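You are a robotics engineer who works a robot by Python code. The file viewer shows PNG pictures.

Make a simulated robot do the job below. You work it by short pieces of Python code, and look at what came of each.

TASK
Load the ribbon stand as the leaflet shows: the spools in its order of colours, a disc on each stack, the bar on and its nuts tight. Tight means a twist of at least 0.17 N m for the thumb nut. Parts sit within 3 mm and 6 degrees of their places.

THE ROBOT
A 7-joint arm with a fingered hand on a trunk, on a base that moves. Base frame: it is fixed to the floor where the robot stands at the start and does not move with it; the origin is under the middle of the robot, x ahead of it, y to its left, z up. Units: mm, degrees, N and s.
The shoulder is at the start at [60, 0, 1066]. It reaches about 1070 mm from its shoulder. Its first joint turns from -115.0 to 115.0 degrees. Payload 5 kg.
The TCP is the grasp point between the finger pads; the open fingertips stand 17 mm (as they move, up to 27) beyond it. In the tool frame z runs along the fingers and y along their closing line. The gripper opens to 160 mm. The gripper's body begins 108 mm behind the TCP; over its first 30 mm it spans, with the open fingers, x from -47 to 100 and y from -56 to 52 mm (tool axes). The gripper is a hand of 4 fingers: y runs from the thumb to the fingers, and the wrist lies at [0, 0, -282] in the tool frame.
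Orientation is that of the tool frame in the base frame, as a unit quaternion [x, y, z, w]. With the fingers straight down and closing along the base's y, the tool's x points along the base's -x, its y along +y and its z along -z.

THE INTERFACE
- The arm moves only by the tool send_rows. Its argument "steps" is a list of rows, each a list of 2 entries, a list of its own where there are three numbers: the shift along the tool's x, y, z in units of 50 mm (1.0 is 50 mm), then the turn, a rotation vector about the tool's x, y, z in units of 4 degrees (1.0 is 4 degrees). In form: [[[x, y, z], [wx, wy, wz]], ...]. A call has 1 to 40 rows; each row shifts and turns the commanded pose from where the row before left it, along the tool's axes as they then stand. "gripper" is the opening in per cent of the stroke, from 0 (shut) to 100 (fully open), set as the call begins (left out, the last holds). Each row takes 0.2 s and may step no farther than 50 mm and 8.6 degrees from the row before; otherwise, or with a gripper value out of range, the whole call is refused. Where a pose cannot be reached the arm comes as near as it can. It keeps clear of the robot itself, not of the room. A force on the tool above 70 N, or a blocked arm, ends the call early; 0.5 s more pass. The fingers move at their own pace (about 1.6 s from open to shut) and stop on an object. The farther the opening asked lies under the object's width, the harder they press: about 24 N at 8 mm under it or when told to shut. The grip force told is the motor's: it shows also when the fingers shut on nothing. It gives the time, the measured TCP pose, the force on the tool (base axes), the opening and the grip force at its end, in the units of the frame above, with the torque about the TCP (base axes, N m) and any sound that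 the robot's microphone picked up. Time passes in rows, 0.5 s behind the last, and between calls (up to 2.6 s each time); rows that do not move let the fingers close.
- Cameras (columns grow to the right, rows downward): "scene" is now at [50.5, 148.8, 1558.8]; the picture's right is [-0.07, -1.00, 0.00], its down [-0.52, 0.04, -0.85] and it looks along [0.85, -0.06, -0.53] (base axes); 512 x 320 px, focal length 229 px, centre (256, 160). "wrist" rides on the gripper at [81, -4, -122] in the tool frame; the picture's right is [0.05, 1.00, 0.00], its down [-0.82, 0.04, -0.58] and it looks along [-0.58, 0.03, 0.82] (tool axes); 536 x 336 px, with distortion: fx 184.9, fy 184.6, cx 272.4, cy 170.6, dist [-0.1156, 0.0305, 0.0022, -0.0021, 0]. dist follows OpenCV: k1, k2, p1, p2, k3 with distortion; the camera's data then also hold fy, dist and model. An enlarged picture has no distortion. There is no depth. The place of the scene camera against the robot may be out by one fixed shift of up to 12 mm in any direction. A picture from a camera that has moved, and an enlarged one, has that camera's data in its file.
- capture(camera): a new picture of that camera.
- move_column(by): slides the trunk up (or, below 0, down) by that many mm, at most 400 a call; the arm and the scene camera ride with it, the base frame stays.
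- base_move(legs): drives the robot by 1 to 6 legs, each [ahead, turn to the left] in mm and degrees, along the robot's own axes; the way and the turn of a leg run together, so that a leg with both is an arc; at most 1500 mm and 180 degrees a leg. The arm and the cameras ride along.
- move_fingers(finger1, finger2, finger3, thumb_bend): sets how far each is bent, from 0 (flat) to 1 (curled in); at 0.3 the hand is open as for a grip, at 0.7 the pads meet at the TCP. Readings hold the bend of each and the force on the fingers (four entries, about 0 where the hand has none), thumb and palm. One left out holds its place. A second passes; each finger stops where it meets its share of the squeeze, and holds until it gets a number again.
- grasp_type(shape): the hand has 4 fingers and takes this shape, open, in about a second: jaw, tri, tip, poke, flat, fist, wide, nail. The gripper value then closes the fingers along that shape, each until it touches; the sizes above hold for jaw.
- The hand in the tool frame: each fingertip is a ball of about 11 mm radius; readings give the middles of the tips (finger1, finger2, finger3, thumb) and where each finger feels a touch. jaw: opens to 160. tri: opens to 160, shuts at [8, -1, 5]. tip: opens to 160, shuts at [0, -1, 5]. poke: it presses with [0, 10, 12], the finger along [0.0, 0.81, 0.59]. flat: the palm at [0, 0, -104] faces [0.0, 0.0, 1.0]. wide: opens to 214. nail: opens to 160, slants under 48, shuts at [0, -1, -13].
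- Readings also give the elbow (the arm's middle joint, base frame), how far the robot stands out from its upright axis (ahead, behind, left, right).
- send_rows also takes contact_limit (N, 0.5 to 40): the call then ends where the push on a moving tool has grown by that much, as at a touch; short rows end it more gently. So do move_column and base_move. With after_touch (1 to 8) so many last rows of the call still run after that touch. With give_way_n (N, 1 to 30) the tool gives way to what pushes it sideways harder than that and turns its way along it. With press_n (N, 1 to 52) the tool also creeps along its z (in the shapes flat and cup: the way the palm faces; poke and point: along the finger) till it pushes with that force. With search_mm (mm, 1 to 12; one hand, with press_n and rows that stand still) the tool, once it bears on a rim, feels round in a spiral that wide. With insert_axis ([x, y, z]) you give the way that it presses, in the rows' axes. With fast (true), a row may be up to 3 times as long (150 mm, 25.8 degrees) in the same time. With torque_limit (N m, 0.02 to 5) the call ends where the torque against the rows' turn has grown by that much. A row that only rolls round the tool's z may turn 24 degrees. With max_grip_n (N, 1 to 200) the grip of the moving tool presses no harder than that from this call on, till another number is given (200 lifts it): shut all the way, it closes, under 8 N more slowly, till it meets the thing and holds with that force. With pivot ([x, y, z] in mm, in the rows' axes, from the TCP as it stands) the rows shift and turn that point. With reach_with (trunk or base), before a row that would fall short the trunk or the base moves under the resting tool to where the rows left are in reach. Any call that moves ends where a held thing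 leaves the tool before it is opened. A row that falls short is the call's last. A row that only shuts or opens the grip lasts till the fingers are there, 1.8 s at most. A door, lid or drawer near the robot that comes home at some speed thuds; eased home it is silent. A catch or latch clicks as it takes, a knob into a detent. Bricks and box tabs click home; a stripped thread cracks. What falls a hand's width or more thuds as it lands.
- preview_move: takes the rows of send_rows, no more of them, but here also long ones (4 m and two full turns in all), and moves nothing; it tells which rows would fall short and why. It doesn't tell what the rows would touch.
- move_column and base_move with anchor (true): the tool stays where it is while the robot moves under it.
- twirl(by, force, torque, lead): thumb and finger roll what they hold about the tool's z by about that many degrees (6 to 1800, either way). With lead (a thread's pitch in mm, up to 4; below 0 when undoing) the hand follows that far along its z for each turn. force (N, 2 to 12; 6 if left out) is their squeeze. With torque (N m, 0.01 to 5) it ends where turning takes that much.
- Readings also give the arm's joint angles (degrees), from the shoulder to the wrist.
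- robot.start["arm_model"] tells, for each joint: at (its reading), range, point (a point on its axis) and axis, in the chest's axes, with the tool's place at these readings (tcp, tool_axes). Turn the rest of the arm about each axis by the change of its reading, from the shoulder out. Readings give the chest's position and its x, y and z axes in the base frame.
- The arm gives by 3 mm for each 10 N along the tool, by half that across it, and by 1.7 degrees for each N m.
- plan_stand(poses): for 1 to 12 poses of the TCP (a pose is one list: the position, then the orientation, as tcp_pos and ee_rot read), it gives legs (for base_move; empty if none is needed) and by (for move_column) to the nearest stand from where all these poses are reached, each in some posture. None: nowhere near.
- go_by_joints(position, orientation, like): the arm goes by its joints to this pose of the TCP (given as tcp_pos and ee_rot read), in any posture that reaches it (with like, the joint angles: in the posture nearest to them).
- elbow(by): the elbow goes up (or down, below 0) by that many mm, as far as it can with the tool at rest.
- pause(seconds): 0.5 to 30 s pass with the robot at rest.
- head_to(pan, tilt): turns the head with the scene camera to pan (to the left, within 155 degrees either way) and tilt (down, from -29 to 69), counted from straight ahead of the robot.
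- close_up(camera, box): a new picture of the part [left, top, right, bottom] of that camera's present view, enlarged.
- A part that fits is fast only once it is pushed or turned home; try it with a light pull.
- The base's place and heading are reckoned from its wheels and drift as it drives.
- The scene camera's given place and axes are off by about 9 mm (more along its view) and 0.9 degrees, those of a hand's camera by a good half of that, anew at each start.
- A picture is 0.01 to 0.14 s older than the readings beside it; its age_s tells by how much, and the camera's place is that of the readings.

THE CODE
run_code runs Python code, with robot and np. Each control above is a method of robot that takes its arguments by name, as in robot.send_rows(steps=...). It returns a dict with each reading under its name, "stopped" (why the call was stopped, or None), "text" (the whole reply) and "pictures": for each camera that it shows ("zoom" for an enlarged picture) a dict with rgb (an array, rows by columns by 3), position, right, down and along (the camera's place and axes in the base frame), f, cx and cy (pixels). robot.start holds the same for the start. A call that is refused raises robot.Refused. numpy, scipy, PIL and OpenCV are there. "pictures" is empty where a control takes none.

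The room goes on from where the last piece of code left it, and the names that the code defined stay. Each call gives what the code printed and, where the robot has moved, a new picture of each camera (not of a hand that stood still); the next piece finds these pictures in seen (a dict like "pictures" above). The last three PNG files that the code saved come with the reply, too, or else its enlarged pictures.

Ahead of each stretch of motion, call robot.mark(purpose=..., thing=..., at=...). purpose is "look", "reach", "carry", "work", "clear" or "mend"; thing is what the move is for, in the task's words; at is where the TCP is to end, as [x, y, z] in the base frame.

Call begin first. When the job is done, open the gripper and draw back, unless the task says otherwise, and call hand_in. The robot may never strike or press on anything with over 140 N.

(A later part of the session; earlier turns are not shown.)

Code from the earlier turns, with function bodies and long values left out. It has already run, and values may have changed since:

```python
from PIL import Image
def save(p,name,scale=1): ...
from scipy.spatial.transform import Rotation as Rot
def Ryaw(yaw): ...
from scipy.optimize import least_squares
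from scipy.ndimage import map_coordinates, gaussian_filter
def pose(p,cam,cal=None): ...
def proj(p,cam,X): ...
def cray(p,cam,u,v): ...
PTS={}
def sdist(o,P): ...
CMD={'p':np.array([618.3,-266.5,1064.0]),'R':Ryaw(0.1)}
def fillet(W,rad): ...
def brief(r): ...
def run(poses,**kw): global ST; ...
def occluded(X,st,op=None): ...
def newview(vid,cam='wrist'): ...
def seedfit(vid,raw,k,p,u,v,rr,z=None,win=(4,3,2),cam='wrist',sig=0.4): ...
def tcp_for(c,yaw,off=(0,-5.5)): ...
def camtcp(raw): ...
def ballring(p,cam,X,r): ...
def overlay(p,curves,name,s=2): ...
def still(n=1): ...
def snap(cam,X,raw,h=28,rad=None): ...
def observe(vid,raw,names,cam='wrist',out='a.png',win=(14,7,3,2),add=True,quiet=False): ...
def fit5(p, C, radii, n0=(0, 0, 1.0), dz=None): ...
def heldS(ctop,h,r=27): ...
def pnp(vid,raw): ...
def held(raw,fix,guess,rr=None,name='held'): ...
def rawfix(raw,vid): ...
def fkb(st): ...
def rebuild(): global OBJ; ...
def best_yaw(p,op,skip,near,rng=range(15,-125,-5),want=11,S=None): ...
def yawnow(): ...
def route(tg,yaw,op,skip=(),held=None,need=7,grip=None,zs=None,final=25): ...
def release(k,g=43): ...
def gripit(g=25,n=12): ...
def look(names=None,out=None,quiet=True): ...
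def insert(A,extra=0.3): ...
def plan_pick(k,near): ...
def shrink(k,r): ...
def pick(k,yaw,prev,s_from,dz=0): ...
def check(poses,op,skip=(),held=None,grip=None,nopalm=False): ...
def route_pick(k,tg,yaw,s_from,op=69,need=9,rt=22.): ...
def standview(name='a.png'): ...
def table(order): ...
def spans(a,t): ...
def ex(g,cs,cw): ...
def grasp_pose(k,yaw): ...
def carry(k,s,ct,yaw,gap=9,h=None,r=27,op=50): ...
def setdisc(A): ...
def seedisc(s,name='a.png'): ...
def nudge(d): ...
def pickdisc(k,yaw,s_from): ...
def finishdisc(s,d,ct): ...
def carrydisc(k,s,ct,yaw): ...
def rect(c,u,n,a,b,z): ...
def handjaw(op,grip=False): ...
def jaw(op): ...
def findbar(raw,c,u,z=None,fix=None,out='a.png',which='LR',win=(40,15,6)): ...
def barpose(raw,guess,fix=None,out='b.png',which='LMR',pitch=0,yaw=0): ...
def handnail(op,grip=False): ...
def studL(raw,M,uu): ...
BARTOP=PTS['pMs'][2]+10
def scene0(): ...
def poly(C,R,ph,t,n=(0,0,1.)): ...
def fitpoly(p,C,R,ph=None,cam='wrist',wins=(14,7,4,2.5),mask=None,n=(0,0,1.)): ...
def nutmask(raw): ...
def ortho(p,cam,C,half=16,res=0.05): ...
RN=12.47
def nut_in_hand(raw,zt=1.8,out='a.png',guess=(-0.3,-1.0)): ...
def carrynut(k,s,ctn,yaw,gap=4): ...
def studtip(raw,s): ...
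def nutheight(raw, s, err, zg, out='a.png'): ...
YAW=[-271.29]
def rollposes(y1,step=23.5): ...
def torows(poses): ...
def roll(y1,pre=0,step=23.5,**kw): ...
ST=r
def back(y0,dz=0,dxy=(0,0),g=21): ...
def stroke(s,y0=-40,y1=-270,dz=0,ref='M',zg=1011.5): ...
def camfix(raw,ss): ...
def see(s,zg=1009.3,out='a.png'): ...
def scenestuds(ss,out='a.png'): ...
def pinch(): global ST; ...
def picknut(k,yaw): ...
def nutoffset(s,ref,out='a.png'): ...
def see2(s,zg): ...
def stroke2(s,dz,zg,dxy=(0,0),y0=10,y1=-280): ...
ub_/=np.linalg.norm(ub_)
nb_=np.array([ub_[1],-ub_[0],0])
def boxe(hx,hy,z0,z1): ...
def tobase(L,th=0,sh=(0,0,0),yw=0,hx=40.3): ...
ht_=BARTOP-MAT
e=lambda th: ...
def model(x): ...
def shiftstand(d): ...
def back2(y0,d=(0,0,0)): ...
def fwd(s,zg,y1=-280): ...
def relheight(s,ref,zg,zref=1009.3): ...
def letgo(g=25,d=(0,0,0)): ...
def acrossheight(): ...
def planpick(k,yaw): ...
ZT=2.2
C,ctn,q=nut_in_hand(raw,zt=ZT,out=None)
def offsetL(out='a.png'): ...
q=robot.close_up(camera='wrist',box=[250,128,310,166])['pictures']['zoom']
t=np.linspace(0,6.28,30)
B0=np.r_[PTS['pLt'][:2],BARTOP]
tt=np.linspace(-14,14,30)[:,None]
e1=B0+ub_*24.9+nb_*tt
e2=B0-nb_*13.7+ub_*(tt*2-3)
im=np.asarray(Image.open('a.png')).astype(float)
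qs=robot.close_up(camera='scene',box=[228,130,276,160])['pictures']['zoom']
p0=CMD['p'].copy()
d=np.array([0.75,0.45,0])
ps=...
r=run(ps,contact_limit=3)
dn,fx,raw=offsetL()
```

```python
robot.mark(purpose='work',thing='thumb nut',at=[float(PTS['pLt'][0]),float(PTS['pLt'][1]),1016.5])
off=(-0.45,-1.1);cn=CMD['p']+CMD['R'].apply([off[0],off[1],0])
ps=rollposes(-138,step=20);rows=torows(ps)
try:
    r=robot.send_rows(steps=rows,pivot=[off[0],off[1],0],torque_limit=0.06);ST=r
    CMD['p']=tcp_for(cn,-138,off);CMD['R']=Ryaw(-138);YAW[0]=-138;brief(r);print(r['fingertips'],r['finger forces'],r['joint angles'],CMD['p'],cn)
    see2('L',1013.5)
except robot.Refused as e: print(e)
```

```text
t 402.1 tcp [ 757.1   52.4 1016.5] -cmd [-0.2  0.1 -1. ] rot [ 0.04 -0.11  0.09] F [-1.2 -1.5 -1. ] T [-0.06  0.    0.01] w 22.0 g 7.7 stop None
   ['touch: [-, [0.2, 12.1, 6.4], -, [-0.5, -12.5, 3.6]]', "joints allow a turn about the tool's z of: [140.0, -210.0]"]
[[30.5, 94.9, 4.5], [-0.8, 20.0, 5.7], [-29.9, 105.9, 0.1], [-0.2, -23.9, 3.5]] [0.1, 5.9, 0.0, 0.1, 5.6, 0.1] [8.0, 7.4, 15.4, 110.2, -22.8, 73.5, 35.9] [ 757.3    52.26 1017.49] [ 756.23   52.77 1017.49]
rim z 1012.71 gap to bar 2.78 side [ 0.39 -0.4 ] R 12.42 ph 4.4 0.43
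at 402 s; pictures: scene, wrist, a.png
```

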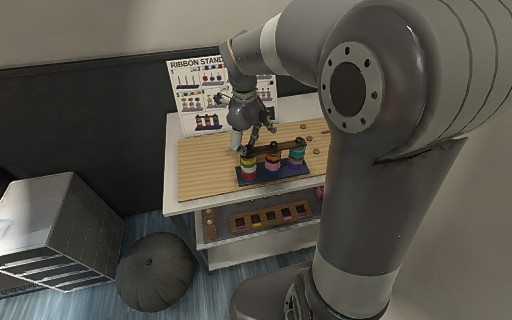

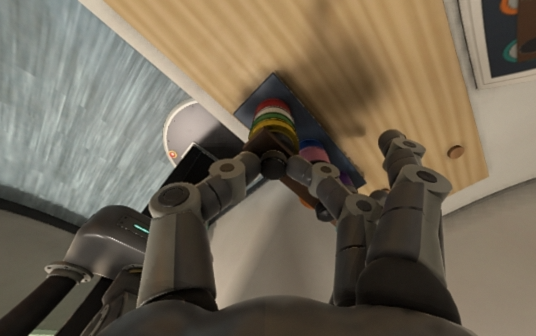

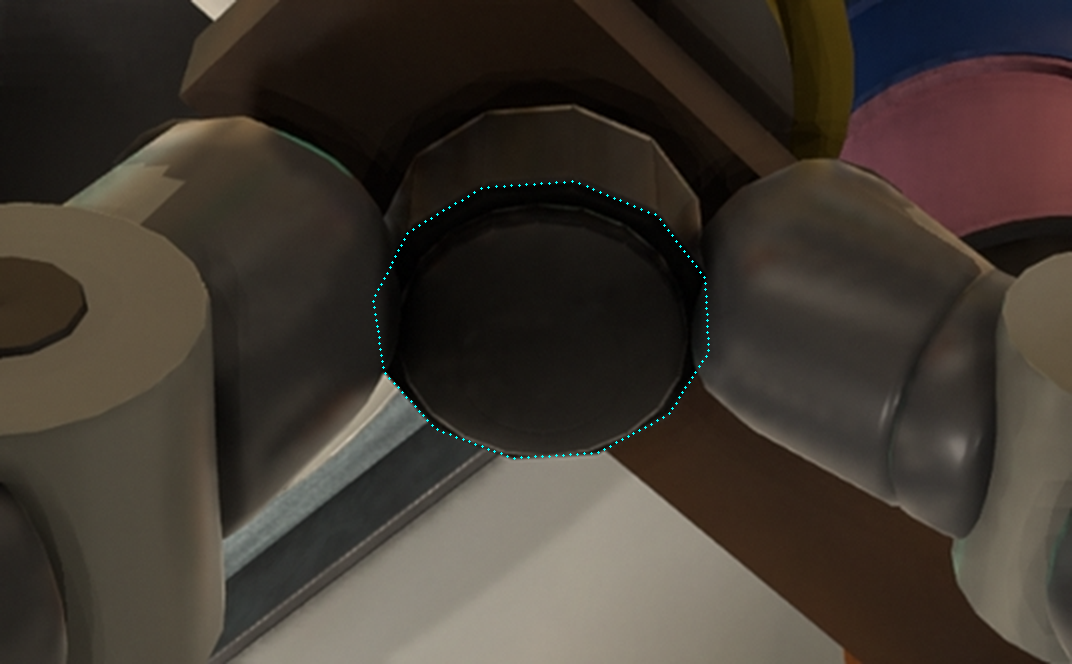

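```python
def prev(ys):
    sv=(dict(CMD),YAW[0]);ps=[]
    for y in ys:
        n=int(np.ceil(abs(y-YAW[0])/23));ps+=[(CMD['p'].copy(),Ryaw(t)) for t in np.linspace(YAW[0],y,n+1)[1:]];YAW[0]=y
    CMD.update(sv[0]);YAW[0]=sv[1];print(ys,robot.preview_move(steps=torows(ps))['text'][:400])
prev([45,-272]);prev([58,-278])
```

```text
[45, -272] every row is in reach
fingertips at the last pose, as now bent (base frame): [[661.0, 25.0, 1013.0], [737.0, 53.0, 1011.0], [652.0, 86.0, 1017.0], [781.0, 51.0, 1013.0]]
[58, -278] every row is in reach
fingertips at the last pose, as now bent (base frame): [[658.0, 35.0, 1013.0], [737.0, 55.0, 1011.0], [656.0, 96.0, 1017.0], [780.0, 49.0, 1013.0]]
at 402 s; pictures: scene, wrist
```

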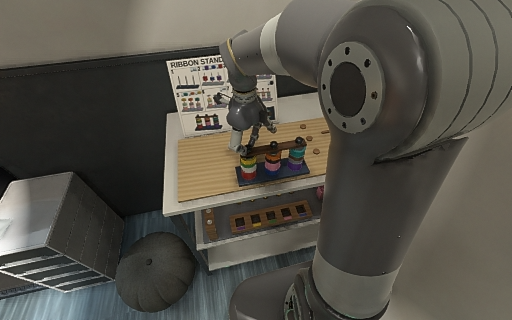

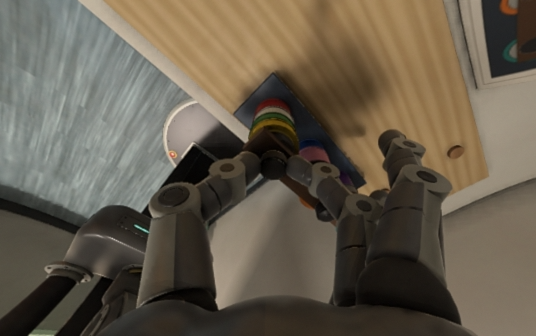

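```python
def pinch2():
    global ST
    r=pinch();t=r['fingertips']
    if min(t[0][1],t[2][1])<119.5:
        r=robot.move_fingers(finger1=0,finger3=0);ST=r;print('   idle',r['fingertips'],r['finger forces'])
    assert min(r['finger forces'][1],r['finger forces'][4])>1.5;return r
def stroke3(s,zg,d=(0,0,0),y0=45,y1=-270,tl=0.05):
    letgo(25,d);r=run(rollposes(y0),torque_limit=0.09);assert r['stopped'] is None and max(r['finger forces'])<0.8 and np.linalg.norm(r['wrist_force'])<3.5;YAW[0]=y0
    pinch2();r=roll(y1,torque_limit=tl);see2(s,zg);print('   fk',fkb(ST)[0].round(1));return r
r=stroke3('L',1012.5,d=np.array([755.9,52.6,1017.0])-CMD['p'])
```

```text
t 404.0 tcp [ 755.4   52.6 1016.7] -cmd [-0.5  0.  -0.3] rot [ 0.04 -0.11  0.09] F [ 0.4  0.  -0.2] T [ 0.   -0.01  0.03] w 40.8 g 0.1 stop None
   ["joints allow a turn about the tool's z of: [140.0, -210.0]"]
   open [-0.2, 30.3, 6.3] [0.2, -33.4, 3.7] [0.0, 0.0, 0.0, 0.0, 0.1, 0.1]
t 406.3 tcp [ 755.7   52.7 1016.2] -cmd [-0.2  0.1 -0.8] rot [ 0.04 -0.11  0.28] F [0.6 0.8 0. ] T [0.02 0.   0.02] w 41.0 g 0.0 stop None
   ["joints allow a turn about the tool's z of: [320.0, -30.0]"]
t 407.5 tcp [ 757.    52.  1015.5] -cmd [ 1.1 -0.6 -1.5] rot [ 0.09 -0.21 -0.08] F [ 1.5 -1.7 -0.3] T [ 0.02 -0.02 -0.01] w 126.1 g 4.6 stop None
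   ['mean force: [1.44, -1.25, 0.04]', 'touch: [-, [0.2, 12.6, 4.0], -, [-0.6, -11.4, 2.0]]']
    [[30.1, 114.8, -6.6], [-0.4, 22.4, 3.7], [-29.5, 124.7, -15.7], [-0.5, -21.7, 1.6]] [0.1, 3.2, 0.0, 0.0, 6.1, 0.1]
   idle [[29.9, 108.1, -0.6], [-0.4, 22.4, 3.7], [-29.5, 124.7, -15.7], [-0.5, -21.7, 1.6]] [0.1, 3.1, 0.1, 0.0, 6.3, 0.1]
t 411.9 tcp [ 756.5   53.3 1014.8] -cmd [ 0.6  0.7 -2.2] rot [-0.32 -0.16 -0.08] F [2.9 0.2 0. ] T [0.01 0.01 0.02] w 119.0 g 4.4 stop None
   ['touch: [-, [0.2, 13.7, 4.9], -, [0.5, -10.5, 2.1]]', "joints allow a turn about the tool's z of: [0.0, -340.0]"]
   yaw -270 J [-1.8, 7.3, 5.0, 110.2, -21.4, 73.4, 167.0] ff [0.0, 3.3, 0.0, 0.1, 5.5, 0.0] tips [[30.8, 109.0, -1.9], [-0.4, 22.4, 3.7], [-29.5, 124.7, -15.7], [-0.5, -21.7, 1.6]]
rim z 1011.64 gap to bar 1.71 side [0.75 0.04] R 12.56 ph 24.1 0.42
   fk [ 757.1   52.5 1016.5]
at 412 s; pictures: scene, wrist, a.png
```

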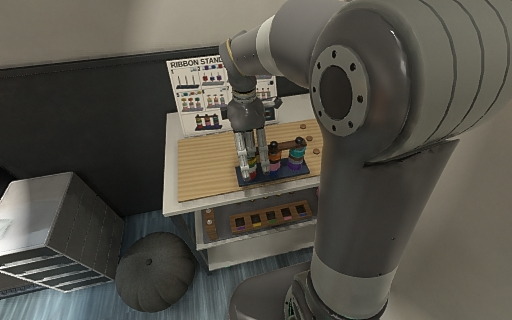

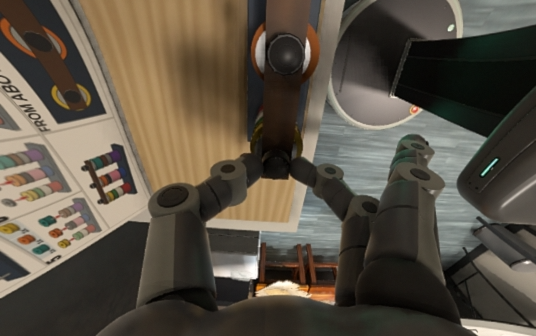

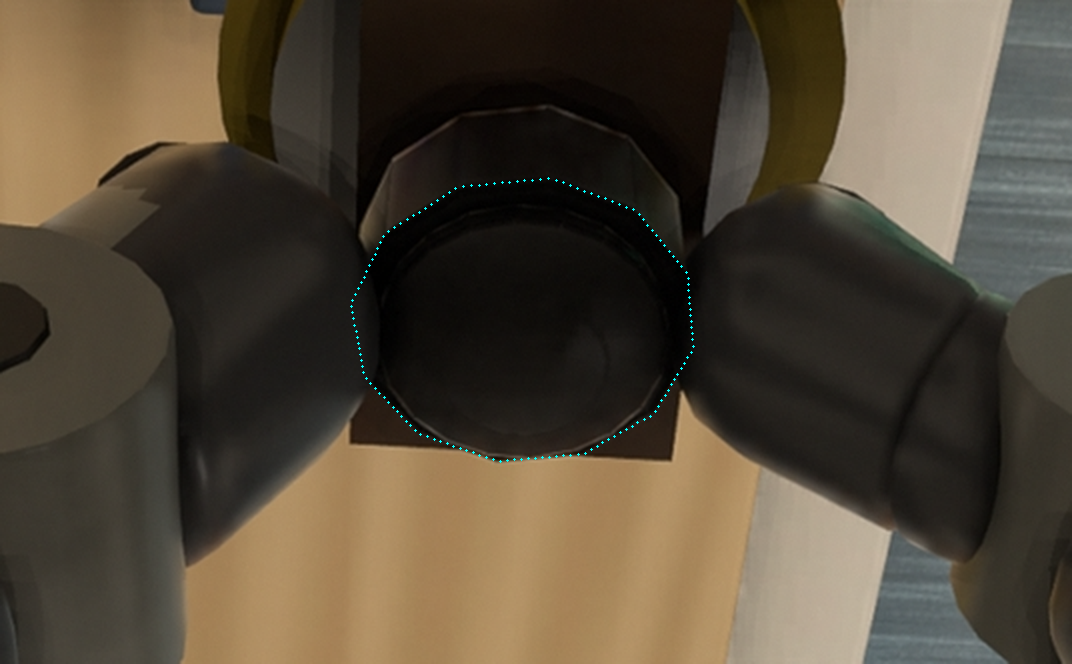

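```python
def pinch2():
    r=pinch();t=r['fingertips'];assert min(t[0][1],t[2][1])>112 and min(r['finger forces'][1],r['finger forces'][4])>1.5;return r
r=stroke3('L',1011.6,d=(0,0,-0.3))
```

```text
t 412.9 tcp [ 755.7   53.8 1017.6] -cmd [-0.2  1.2  0.9] rot [-0.24 -0.08  0.32] F [ 0.   0.3 -0.3] T [ 0.    0.03 -0.01] w 38.5 g 0.0 stop None
   ["joints allow a turn about the tool's z of: [0.0, -340.0]"]
   open [0.2, 25.9, 4.2] [-0.4, -27.3, 1.6] [0.0, 0.1, 0.0, 0.0, 0.0, 0.0]
t 413.5 tcp [ 755.8   53.8 1017.6] -cmd [-0.1  1.2  0.9] rot [-0.24 -0.08  0.32] F [-0.2  0.2 -0.1] T [0.02 0.01 0.01] w 39.8 g 0.0 stop None
   ['mean force: [-0.2, 0.12, -0.38]', "joints allow a turn about the tool's z of: [0.0, -340.0]"]
   open [-0.3, 29.5, 6.4] [-0.1, -31.5, 4.3] [0.1, 0.0, 0.0, 0.0, 0.0, 0.0]
t 417.0 tcp [ 756.    53.4 1017.4] -cmd [0.1 0.8 0.7] rot [-0.02 -0.26  0.54] F [-1.   0.6  0.5] T [0. 0. 0.] w 39.7 g 0.1 stop None
   ["joints allow a turn about the tool's z of: [320.0, -30.0]"]
t 418.0 tcp [ 755.6   52.2 1015.9] -cmd [-0.3 -0.4 -0.8] rot [-0.02 -0.26  0.18] F [ 1.9 -1.5  0.2] T [ 0.02 -0.01  0.01] w 136.7 g 3.8 stop None
   ['mean force: [0.89, -0.8, -0.31]', 'touch: [-, [-0.2, 13.6, 5.0], -, [-0.1, -10.6, 2.7]]']
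    [[29.9, 125.3, -15.9], [-0.3, 22.1, 5.1], [-29.5, 124.7, -15.7], [0.0, -21.6, 1.9]] [0.0, 2.9, 0.0, 0.0, 5.8, 0.1]
t 421.5 tcp [ 756.1   52.  1015.8] -cmd [ 0.2 -0.6 -0.9] rot [ 0.08 -0.24 -0.32] F [2.6 1.3 0. ] T [0.02 0.   0.02] w 136.4 g 4.1 stop None
   ['touch: [-, [-0.1, 13.9, 3.2], -, [1.1, -11.7, 2.8]]', "joints allow a turn about the tool's z of: [0.0, -340.0]"]
   yaw -270 J [-3.3, 7.2, 3.2, 110.4, -20.7, 73.1, 166.7] ff [0.0, 2.9, 0.1, 0.0, 5.9, 0.1] tips [[29.9, 125.3, -15.9], [0.1, 22.5, 4.2], [-29.5, 124.7, -15.7], [-0.5, -20.7, 1.5]]
rim z 1010.02 gap to bar 0.08 side [0.11 0.01] R 12.59 ph 10.7 0.41
   fk [ 756.8   52.6 1015.9]
at 422 s; pictures: scene, wrist, a.png
```

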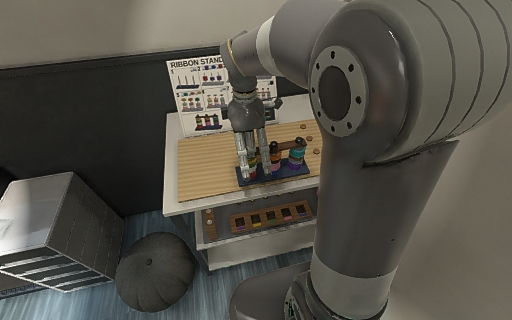

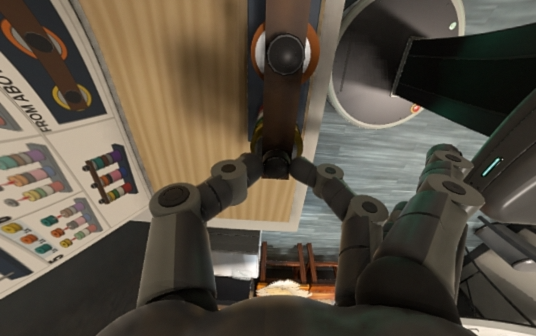

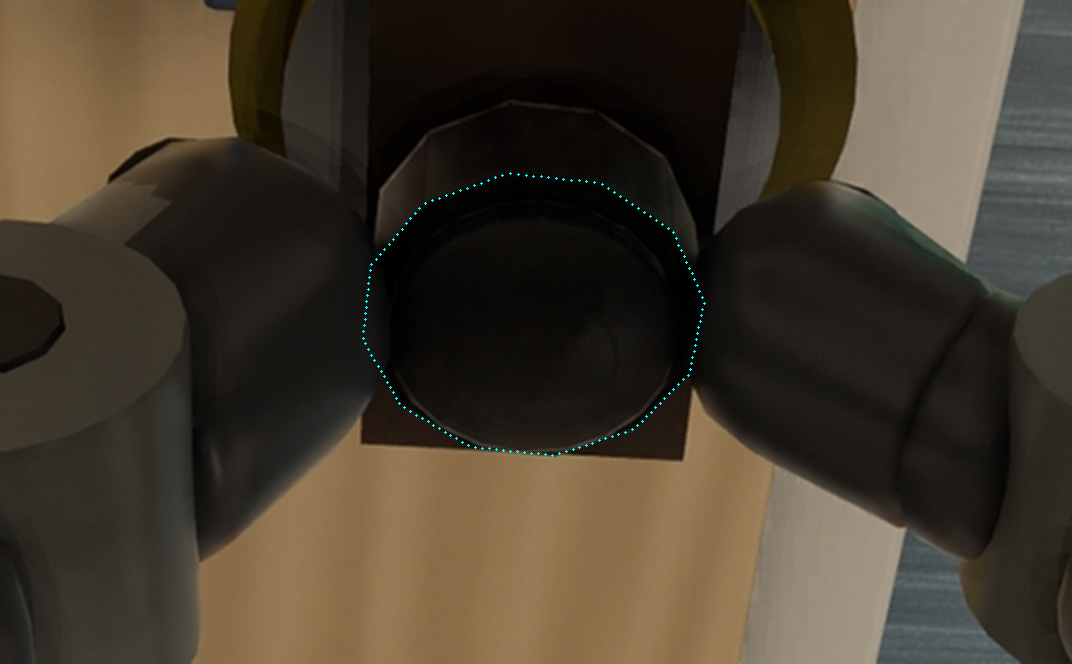

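```python
r=stroke3('L',1010.8,d=(0,0,-0.3))
```

```text
t 422.6 tcp [ 754.9   50.7 1014.7] -cmd [-1.  -1.9 -1.7] rot [ 0.   -0.16  0.32] F [ 0.2 -0.3  0.8] T [ 0.02 -0.01  0.01] w 37.8 g 0.0 stop None
   ["joints allow a turn about the tool's z of: [0.0, -340.0]"]
   open [0.1, 27.1, 5.3] [0.1, -28.4, 3.3] [0.0, 0.0, 0.1, 0.1, 0.0, 0.0]
t 426.2 tcp [ 754.9   50.9 1014.8] -cmd [-1.  -1.7 -1.6] rot [ 0.04 -0.11  0.65] F [-0.2  0.   0.2] T [ 0.01 -0.04  0.02] w 40.8 g 0.0 stop None
   ["joints allow a turn about the tool's z of: [320.0, -30.0]"]
t 427.2 tcp [ 756.8   51.4 1015.7] -cmd [ 0.9 -1.2 -0.7] rot [-0.11 -0.04  0.28] F [ 2.3 -2.7  0.4] T [0.   0.   0.03] w 137.0 g 4.2 stop None
   ['mean force: [0.42, -0.66, -0.24]', 'touch: [-, [-0.5, 12.8, 4.0], -, [1.5, -10.8, 3.1]]']
    [[28.8, 125.5, -16.7], [0.2, 21.7, 4.3], [-29.7, 126.9, -16.4], [0.9, -22.6, 2.4]] [0.0, 2.8, 0.0, 0.1, 5.1, 0.0]
t 430.7 tcp [ 755.6   53.2 1016.1] -cmd [-0.3  0.6 -0.3] rot [ 0.16 -0.49 -0.32] F [ 3.6  1.9 -0.5] T [ 0.02 -0.01  0.05] w 137.1 g 4.9 stop None
   ['touch: [-, [1.1, 13.0, 4.1], -, [-0.2, -11.9, 4.4]]', "joints allow a turn about the tool's z of: [0.0, -340.0]"]
   yaw -270 J [1.3, 7.1, 8.2, 110.6, -21.4, 72.9, 167.5] ff [0.0, 2.7, 0.0, 0.0, 5.8, 0.0] tips [[28.8, 125.5, -16.7], [0.6, 21.6, 3.1], [-29.7, 126.9, -16.4], [-0.4, -22.3, 2.8]]
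rim z 1008.71 gap to bar -1.23 side [1.03 0.04] R 12.47 ph 2.0 0.46
   fk [ 756.3   52.6 1015.9]
at 431 s; pictures: scene, wrist, a.png
```

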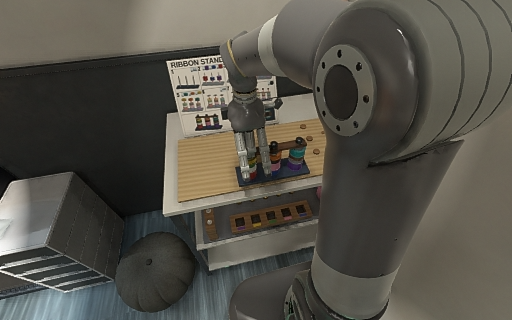

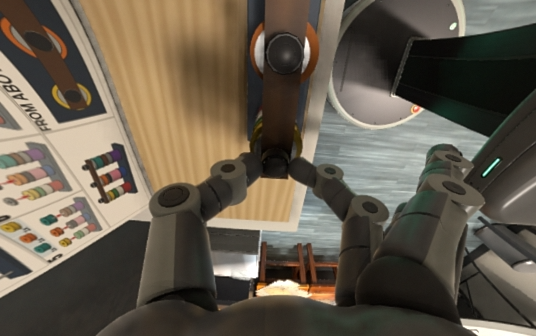

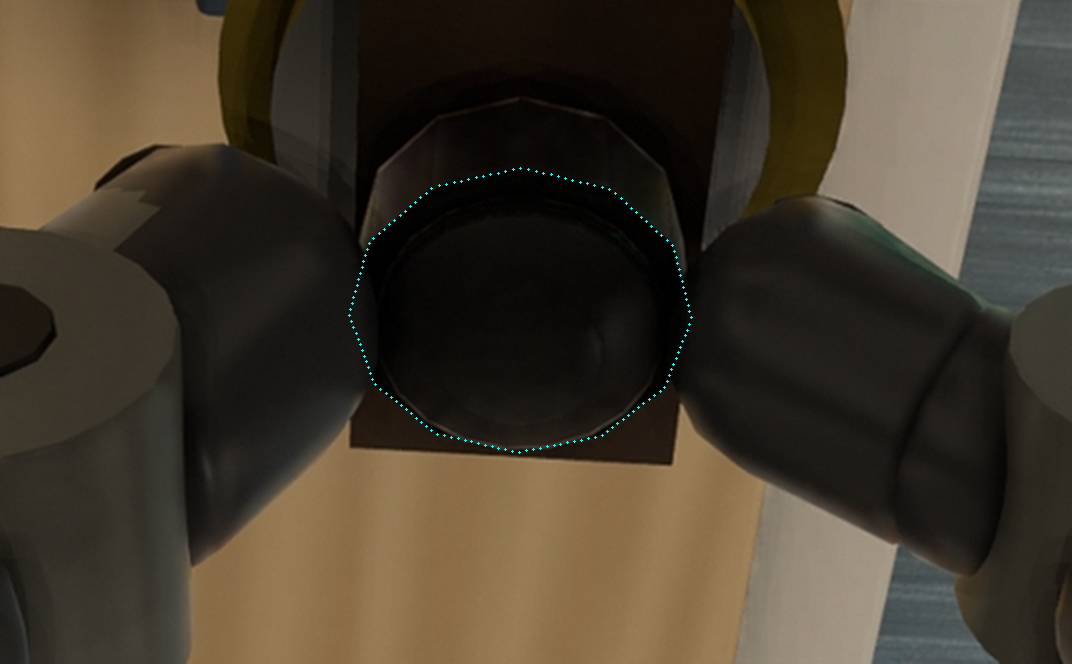

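```python
def heightL(zg=1010.):
    raw=robot.capture(camera='wrist')['pictures']['wrist'];B0=np.r_[PTS['pLt'][:2],BARTOP];G=np.r_[PTS['pLt'][:2],zg];q=snap('wrist',G,raw)
    img=gaussian_filter(np.asarray(q['rgb'],float).mean(2),0.7);es=[]
    for a in (-12,-11,-10,10,11,12):
        s=np.arange(21.,30,0.02);P=proj(q,'wrist',B0+nb_*a+ub_*s[:,None]);v=map_coordinates(img,[P[:,1]-.5,P[:,0]-.5],order=1);es.append(s[np.gradient(gaussian_filter(v,4)).argmax()])
    e=np.median(es);print('bar end',np.round(es,2));return nutheight(raw,'L',ub_*(25.4-e),zg,out=None)
heightL()
```

```text
bar end [24.78 24.82 24.74 24.92 24.98 24.88]
rim z 1009.5 gap to bar -0.44 side [1.08 0.04] R 12.54 ph 3.3 0.41
at 431 s; pictures: 970_zoom.png, 971_zoom.png
```

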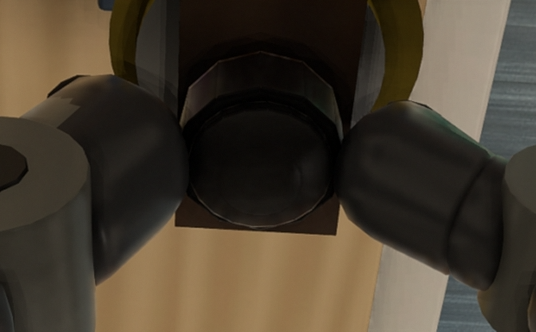

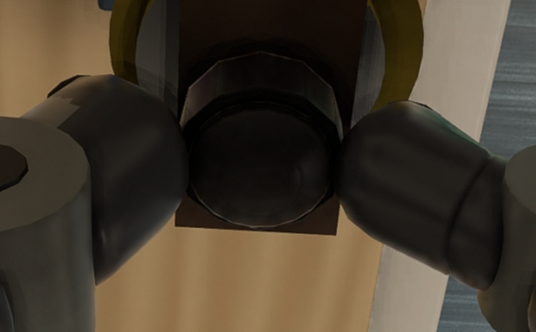

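```python
T=[]
for i in range(3):
    r=robot.pause(seconds=0.5);T.append(r['wrist_torque']);print(r['wrist_torque'],r['touch'],r['finger forces'])
print(np.mean(T,0))
```

```text
[0.02, -0.02, 0.03] [None, [0.9, 12.9, 3.9], None, [-0.2, -12.3, 4.0]] [0.0, 2.7, 0.0, 0.0, 5.7, 0.0]
[0.0, 0.01, 0.04] [None, [1.0, 13.1, 4.5], None, [0.7, -11.4, 4.0]] [0.0, 2.7, 0.1, 0.0, 5.9, 0.0]
[-0.03, -0.01, 0.03] [None, [-0.1, 13.0, 3.9], None, [-0.4, -12.2, 3.9]] [0.1, 2.7, 0.0, 0.0, 5.8, 0.1]
[-0.   -0.01  0.03]
at 432 s; pictures: scene, wrist
```

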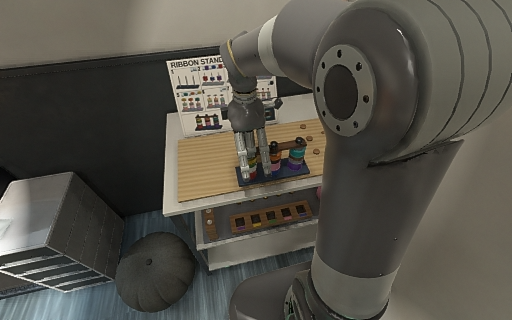

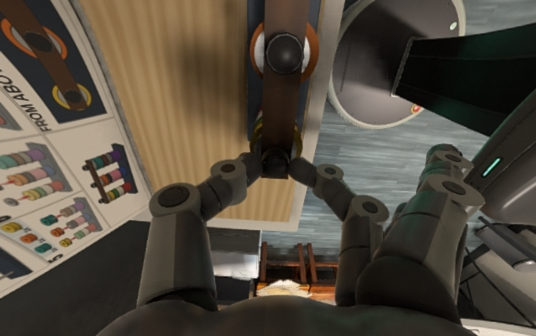

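```python
letgo(25)
p0=CMD['p'].copy();tg=np.r_[756.1,52.7,1013.7];ys=np.array([-266,-259,-251,-243,-238,-236.]);fr=[0.05,0.2,0.45,0.75,0.93,1]
r=run([(p0+(tg-p0)*f,Ryaw(y)) for f,y in zip(fr,ys)]);YAW[0]=-236;assert max(r['finger forces'])<0.8
r=run(still(4),gripper=0,max_grip_n=26);print(r['fingertips'],r['finger forces'],fkb(ST)[0]);see2('L',1009.3)
```

```text
t 433.1 tcp [ 753.4   52.4 1016. ] -cmd [-2.5 -0.2 -0.4] rot [ 0.   -0.32 -0.  ] F [-0.3  0.2  0.2] T [ 0.02  0.   -0.01] w 37.0 g 0.1 stop None
   ['mean force: [1.37, 1.08, 0.61]', "joints allow a turn about the tool's z of: [0.0, -340.0]"]
   open [-0.5, 25.9, 4.6] [0.1, -27.9, 2.8] [0.0, 0.0, 0.0, 0.0, 0.0, 0.0]
t 433.8 tcp [ 753.6   52.7 1016.1] -cmd [-2.3  0.1 -0.3] rot [ 0.   -0.32  0.08] F [-0.9 -0.5 -0.4] T [-0.03  0.    0.02] w 38.2 g 0.0 stop None
   ['mean force: [0.11, 0.02, 0.06]', "joints allow a turn about the tool's z of: [0.0, -340.0]"]
   open [-0.1, 30.0, 6.1] [0.0, -32.0, 4.2] [0.0, 0.0, 0.1, 0.1, 0.0, 0.0]
t 435.3 tcp [ 756.    53.  1013.3] -cmd [-0.1  0.3 -0.4] rot [ 0.05 -0.16  0.05] F [-0.6 -0.3 -0.2] T [-0.01  0.   -0.02] w 39.6 g 0.0 stop None
   ["joints allow a turn about the tool's z of: [40.0, -310.0]"]
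t 437.4 tcp [ 754.5   52.7 1012.8] -cmd [-1.6  0.  -0.9] rot [ 0.05 -0.15 -0.05] F [-0.8  0.2  0.6] T [-0.02  0.04  0.  ] w 21.7 g 24.4 stop None
   ['mean force: [0.02, 0.09, 0.07]', 'touch: [-, [-0.4, 12.8, 5.0], -, [0.7, -11.5, 3.3]]', "joints allow a turn about the tool's z of: [40.0, -310.0]"]
[[30.4, 96.5, 3.4], [-0.2, 20.8, 6.3], [-30.7, 100.0, 2.8], [-0.2, -22.6, 3.1]] [0.1, 20.5, 0.1, 0.0, 20.3, 0.1] [ 755.35   52.38 1012.53]
rim z 1009.6 gap to bar -0.34 side [0.33 0.24] R 12.75 ph 2.9 0.49
at 437 s; pictures: scene, wrist, a.png
```

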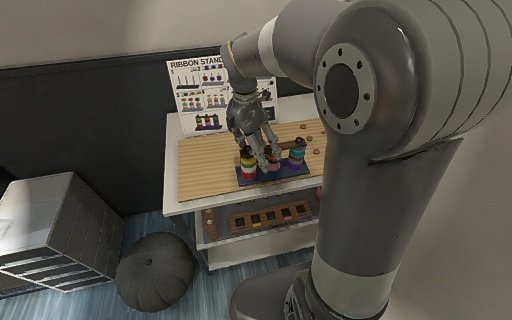

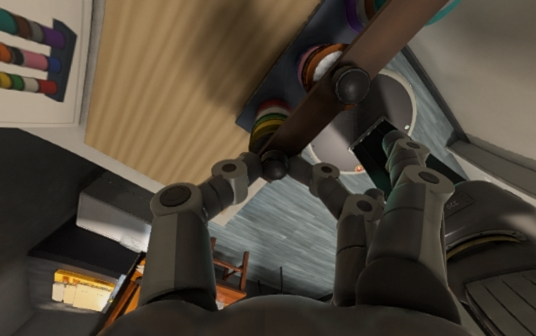

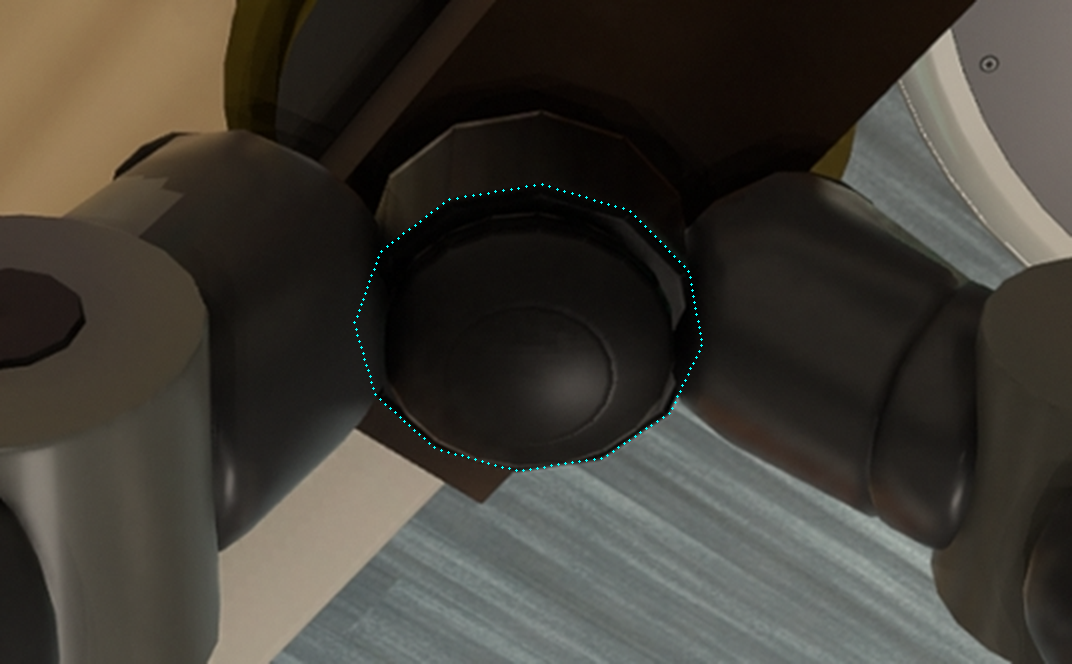

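```python
r=roll(-269,step=3,torque_limit=0.22);print(r['wrist_torque'],r['touch']);see2('L',1009.3);heightL()
```

```text
t 440.3 tcp [ 754.8   52.8 1012.7] -cmd [-1.3  0.1 -1. ] rot [0.08 0.24 0.3 ] F [-1.  -0.3  0.2] T [0.02 0.06 0.  ] w 21.7 g 24.3 stop None
   ['touch: [-, [0.1, 12.8, 6.5], -, [0.3, -11.7, 3.6]]', "joints allow a turn about the tool's z of: [0.0, -340.0]"]
   yaw -269 J [0.5, 7.6, 7.3, 110.5, -21.2, 73.0, 165.7] ff [0.0, 20.8, 0.0, 0.0, 20.5, 0.0] tips [[30.3, 93.8, 4.2], [-0.2, 20.8, 6.3], [-29.5, 93.0, 4.4], [-0.2, -22.6, 3.1]]
[0.02, 0.06, 0.0] [None, [0.1, 12.8, 6.5], None, [0.3, -11.7, 3.6]]
rim z 1009.95 gap to bar 0.01 side [0.74 0.05] R 12.71 ph 0.4 0.44
bar end [25.66 25.7  25.72 25.84 25.88 25.92]
rim z 1009.35 gap to bar -0.58 side [0.7  0.05] R 12.61 ph 0.7 0.37
at 440 s; pictures: scene, wrist, a.png
```

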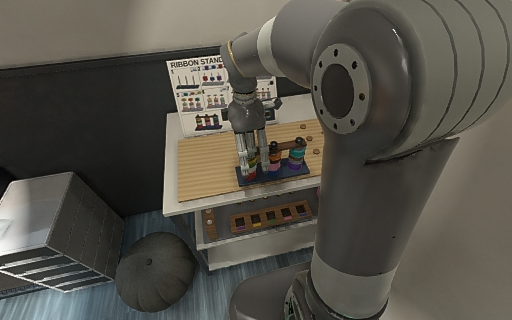

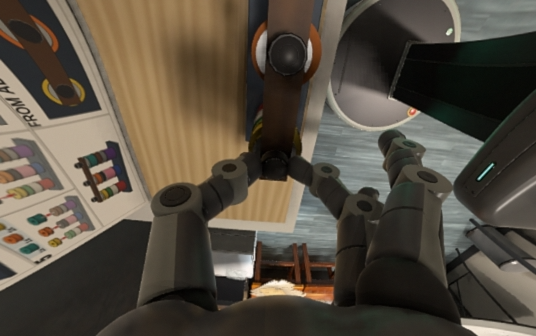

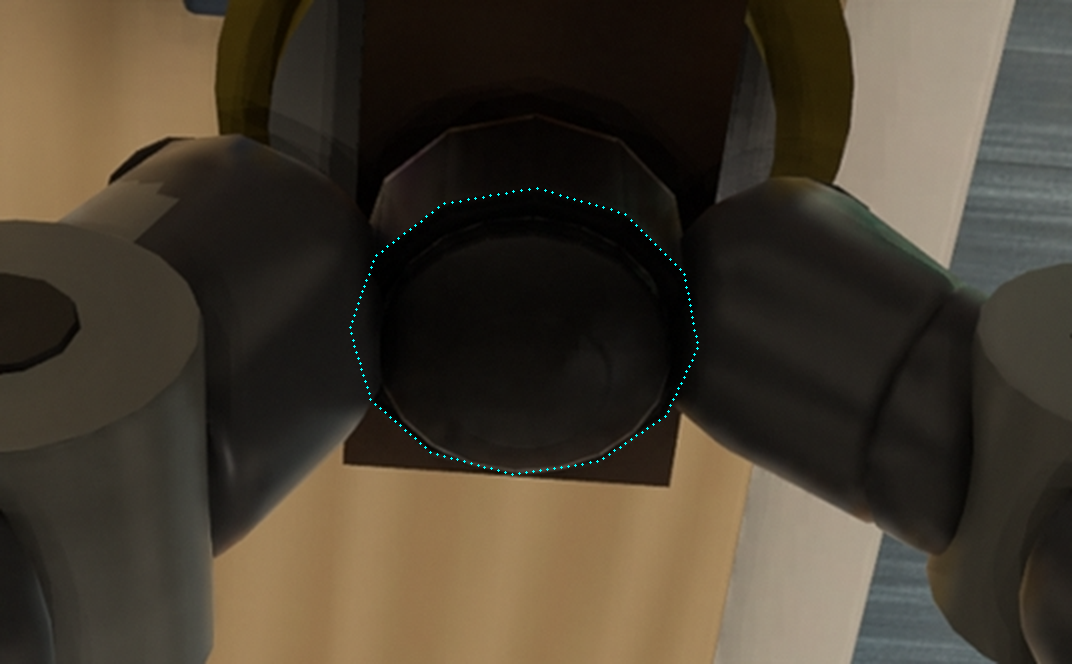

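```python
letgo(25,(0,0,2.6))
r=run(rollposes(45),torque_limit=0.09);assert r['stopped'] is None and max(r['finger forces'])<0.8;YAW[0]=45
def heightL2():
    raw=robot.capture(camera='wrist')['pictures']['wrist'];obs=[]
    for s in 'MR':
        G=np.r_[PTS['p'+s+'t'][:2],1009.3];q=snap('wrist',G,raw)
        if q is None: continue
        ft=fitpoly(q,G,RN,wins=(22,10,5,2.5));print(s,(ft['C']-G).round(2),round(ft['R'],2),round(ft['inl'],2),round(np.degrees(ft['ph']),1));obs.append((G,q,ft['uv']))
    def f(x): return np.concatenate([x/[1,1,1,.1,.1,.25]]+[(proj(dict(p,fix=x),'wrist',G)[0]-uv)/0.7 for G,p,uv in obs])
    x=least_squares(f,np.zeros(6)).x;print('fix',x.round(2))
    G=np.r_[PTS['pLt'][:2],1009.5];q=snap('wrist',G,raw);q['fix']=x;ft=fitpoly(q,G,RN,wins=(22,10,5,2.5));o,d=cray(q,'wrist',*ft['uv']);t=((G-o)[:2]@d[:2])/(d[:2]@d[:2])
    print('L',(o+t*d).round(2),G.round(2),ft['R'],np.degrees(ft['ph']),ft['inl']);overlay(q,ft['rings'],'a.png')
heightL2()
```

```text
t 442.5 tcp [ 755.2   52.3 1015.9] -cmd [-0.9 -0.4 -0.4] rot [0.08 0.08 0.3 ] F [ 0.5 -0.4  0.1] T [-0.01  0.02  0.01] w 40.2 g 0.0 stop None
   ["joints allow a turn about the tool's z of: [0.0, -340.0]"]
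   open [-0.7, 29.7, 6.0] [0.0, -32.3, 3.8] [0.0, 0.0, 0.0, 0.1, 0.1, 0.0]
t 446.1 tcp [ 755.4   52.2 1015.6] -cmd [-0.7 -0.5 -0.7] rot [ 0.19 -0.17  0.28] F [-0.3 -0.1  0.8] T [-0.03  0.04  0.01] w 40.2 g 0.0 stop None
   ["joints allow a turn about the tool's z of: [320.0, -30.0]"]
M [ 0.7  -0.85  0.  ] 12.62 0.99 25.5
fix [-0.51  0.72 -0.33  0.02  0.02  0.04]
L [ 755.65   52.59 1010.33] [ 755.78   52.48 1009.5 ] 12.618116305137999 0.6343848079486503 0.5694444444444444
at 446 s; pictures: scene, wrist, a.png
```

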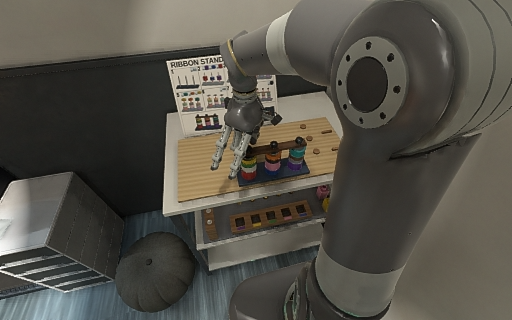

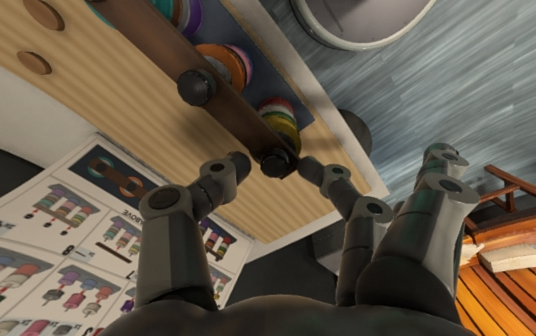

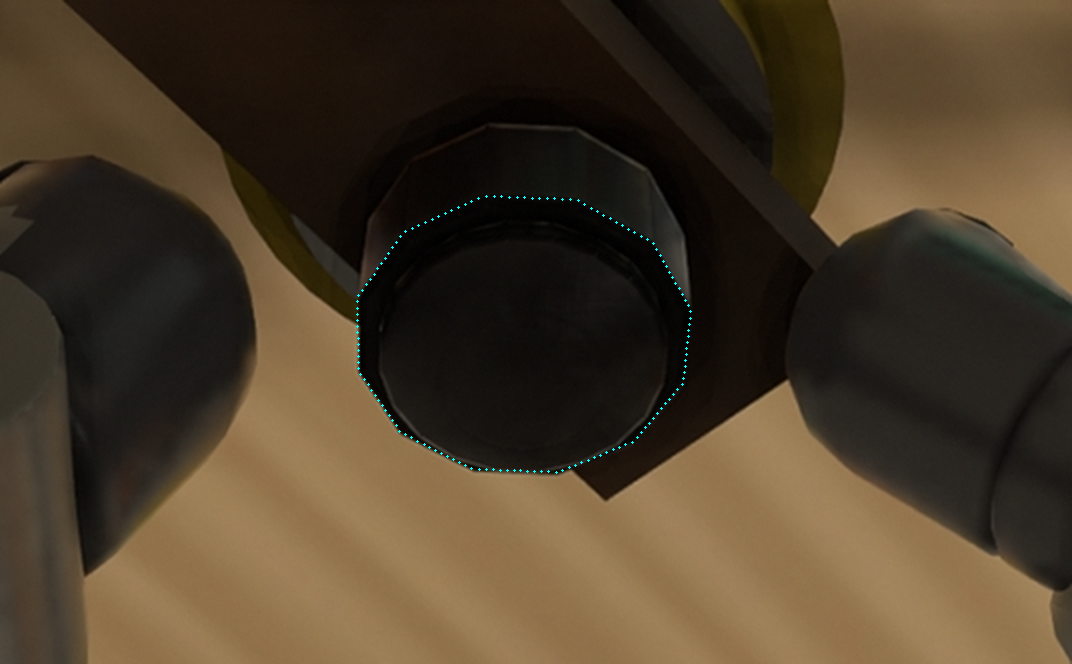

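```python
pinch2();r=roll(-270,torque_limit=0.045);see2('L',1009.5);print('   fk',fkb(ST)[0].round(1));heightL()
```

```text
t 447.0 tcp [ 755.5   52.2 1015.7] -cmd [-0.6 -0.5 -0.6] rot [ 0.09 -0.21  0.28] F [ 1.8 -2.5  1. ] T [-0.05 -0.05  0.  ] w 137.7 g 3.7 stop None
   ['mean force: [0.83, -0.35, -0.05]', 'touch: [-, [1.2, 12.8, 3.7], -, [1.0, -12.1, 3.2]]']
    [[29.9, 125.7, -16.9], [0.5, 22.0, 3.3], [-29.7, 126.2, -16.4], [-0.5, -22.0, 1.9]] [0.0, 2.8, 0.0, 0.0, 4.9, 0.0]
t 450.5 tcp [ 755.2   52.5 1016.1] -cmd [-0.9 -0.2 -0.2] rot [-0.08 -0.57 -0.16] F [3.2 1.4 0.2] T [ 0.05 -0.02  0.  ] w 137.5 g 3.9 stop None
   ['touch: [-, [0.3, 12.5, 5.2], -, [-0.5, -11.5, 4.6]]', "joints allow a turn about the tool's z of: [0.0, -340.0]"]
   yaw -270 J [-2.4, 7.0, 4.3, 110.7, -21.0, 72.9, 167.0] ff [0.1, 2.3, 0.1, 0.0, 5.5, 0.1] tips [[29.9, 125.7, -16.9], [0.5, 22.0, 3.3], [-29.7, 126.2, -16.4], [-0.5, -22.0, 1.9]]
rim z 1008.27 gap to bar -1.67 side [-0.22 -0.01] R 13.34 ph 23.1 0.24
   fk [ 755.5   52.5 1015.6]
bar end [24.24 24.26 24.22 24.42 24.4  24.38]
rim z 1008.3 gap to bar -1.63 side [-0.05 -0.  ] R 12.35 ph 23.1 0.36
at 450 s; pictures: scene, wrist, a.png
```

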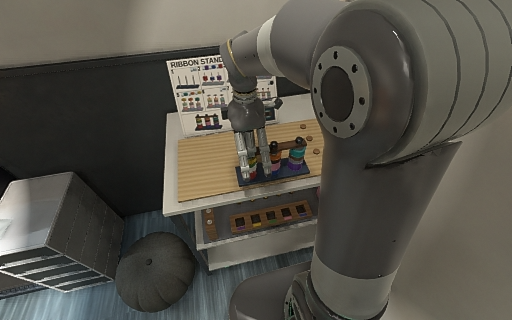

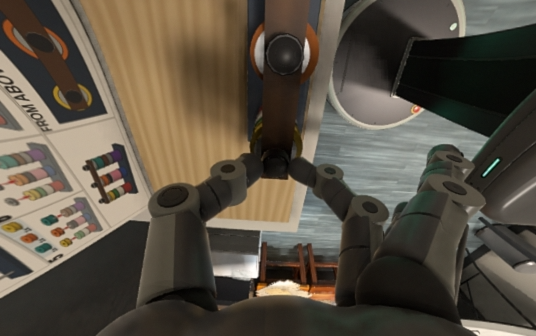

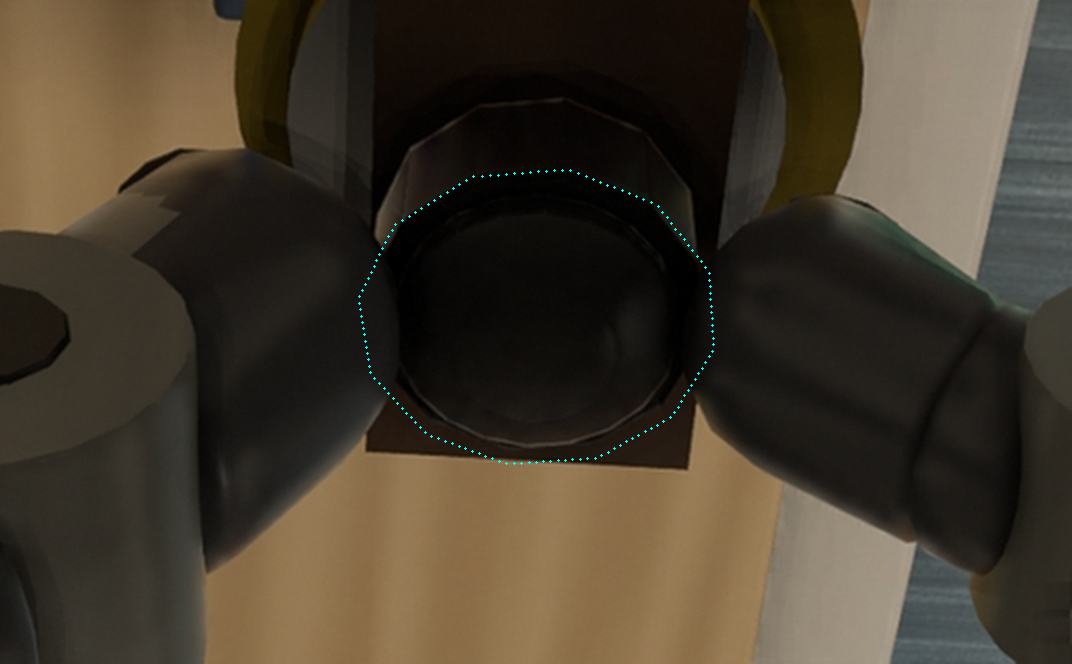

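```python
letgo(25)
r=run(rollposes(12),torque_limit=0.09);assert r['stopped'] is None and max(r['finger forces'])<0.8;YAW[0]=12
heightL2()
```

```text
t 451.3 tcp [ 755.5   51.7 1015.2] -cmd [-0.6 -1.  -1.1] rot [-0.16 -0.32  0.16] F [-0.8  0.   0.5] T [-0.02  0.05  0.  ] w 37.0 g 0.1 stop None
   ['mean force: [1.81, 0.97, 0.24]', "joints allow a turn about the tool's z of: [0.0, -340.0]"]
   open [-0.1, 25.9, 3.8] [-0.4, -25.0, 2.2] [0.0, 0.1, 0.0, 0.0, 0.0, 0.0]
t 452.0 tcp [ 755.7   52.  1015.2] -cmd [-0.4 -0.7 -1.1] rot [ 0.   -0.32  0.24] F [-0.1  0.9  0. ] T [ 0.03  0.01 -0.05] w 39.1 g 0.0 stop None
   ['mean force: [0.13, -0.31, 0.2]', "joints allow a turn about the tool's z of: [0.0, -340.0]"]
   open [-0.7, 30.1, 5.6] [-0.2, -32.3, 4.1] [0.1, 0.0, 0.0, 0.0, 0.0, 0.0]
t 455.2 tcp [ 755.4   52.  1014.8] -cmd [-0.7 -0.7 -1.5] rot [ 0.26 -0.32  0.29] F [-0.2  0.   1.4] T [ 0.01 -0.06 -0.03] w 39.5 g 0.1 stop None
   ["joints allow a turn about the tool's z of: [290.0, -60.0]"]
M [-0.1 -1.1  0. ] 12.49 0.72 25.5
R [-0.03 -1.32  0.  ] 12.44 0.39 6.4
fix [ 0.24  0.91 -0.21  0.03 -0.   -0.  ]
L [ 755.89   52.04 1009.25] [ 755.78   52.48 1009.5 ] 12.50900595618259 23.571738468876312 0.5416666666666666
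at 455 s; pictures: scene, wrist, a.png
```

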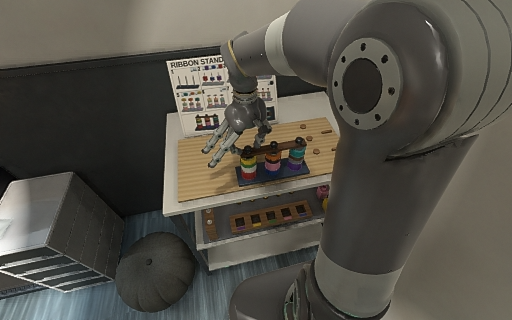

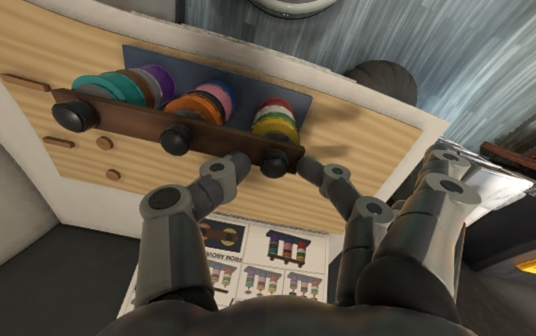

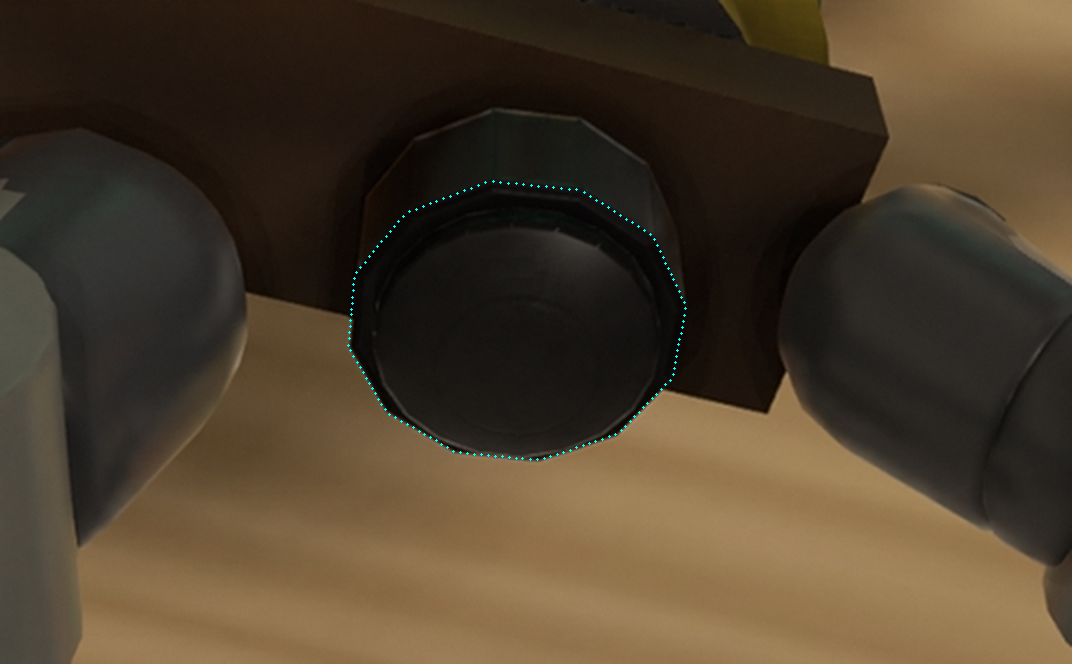

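```python
pinch2();r=roll(-66,step=14,torque_limit=0.045);see2('L',1009.3);print('   fk',fkb(ST)[0].round(1))
```

```text
t 456.1 tcp [ 755.2   50.5 1015.6] -cmd [-0.9 -2.2 -0.7] rot [ 0.15 -0.33 -0.18] F [ 0.5 -3.6 -0.4] T [-0.04 -0.03 -0.03] w 136.7 g 4.7 stop None
   ['mean force: [0.17, -1.23, -0.17]', 'touch: [-, [-0.3, 13.5, 4.3], -, [1.0, -12.0, 3.5]]']
    [[29.8, 126.2, -16.1], [0.0, 21.9, 4.2], [-29.7, 123.9, -13.9], [-0.4, -21.9, 2.3]] [0.0, 2.9, 0.0, 0.0, 5.4, 0.0]
t 457.9 tcp [ 754.1   52.3 1014.2] -cmd [-2.  -0.4 -2.1] rot [-0.25  0.03 -0.17] F [-1. -3.  1.] T [-0.03 -0.01  0.05] w 136.4 g 4.8 stop None
   ['touch: [-, [1.4, 12.6, 5.3], -, [0.0, -11.4, 4.5]]', "joints allow a turn about the tool's z of: [210.0, -140.0]"]
   yaw -66 J [12.4, 7.7, 20.2, 110.4, -23.7, 73.6, -35.1] ff [0.0, 3.0, 0.0, 0.0, 6.6, 0.0] tips [[29.8, 126.2, -16.1], [0.0, 21.9, 4.2], [-29.7, 123.9, -13.9], [-0.4, -21.9, 2.3]]
rim z 1009.11 gap to bar -0.82 side [0.45 0.23] R 12.13 ph 27.6 0.32
   fk [ 755.1   51.2 1015.3]
at 458 s; pictures: scene, wrist, a.png
```

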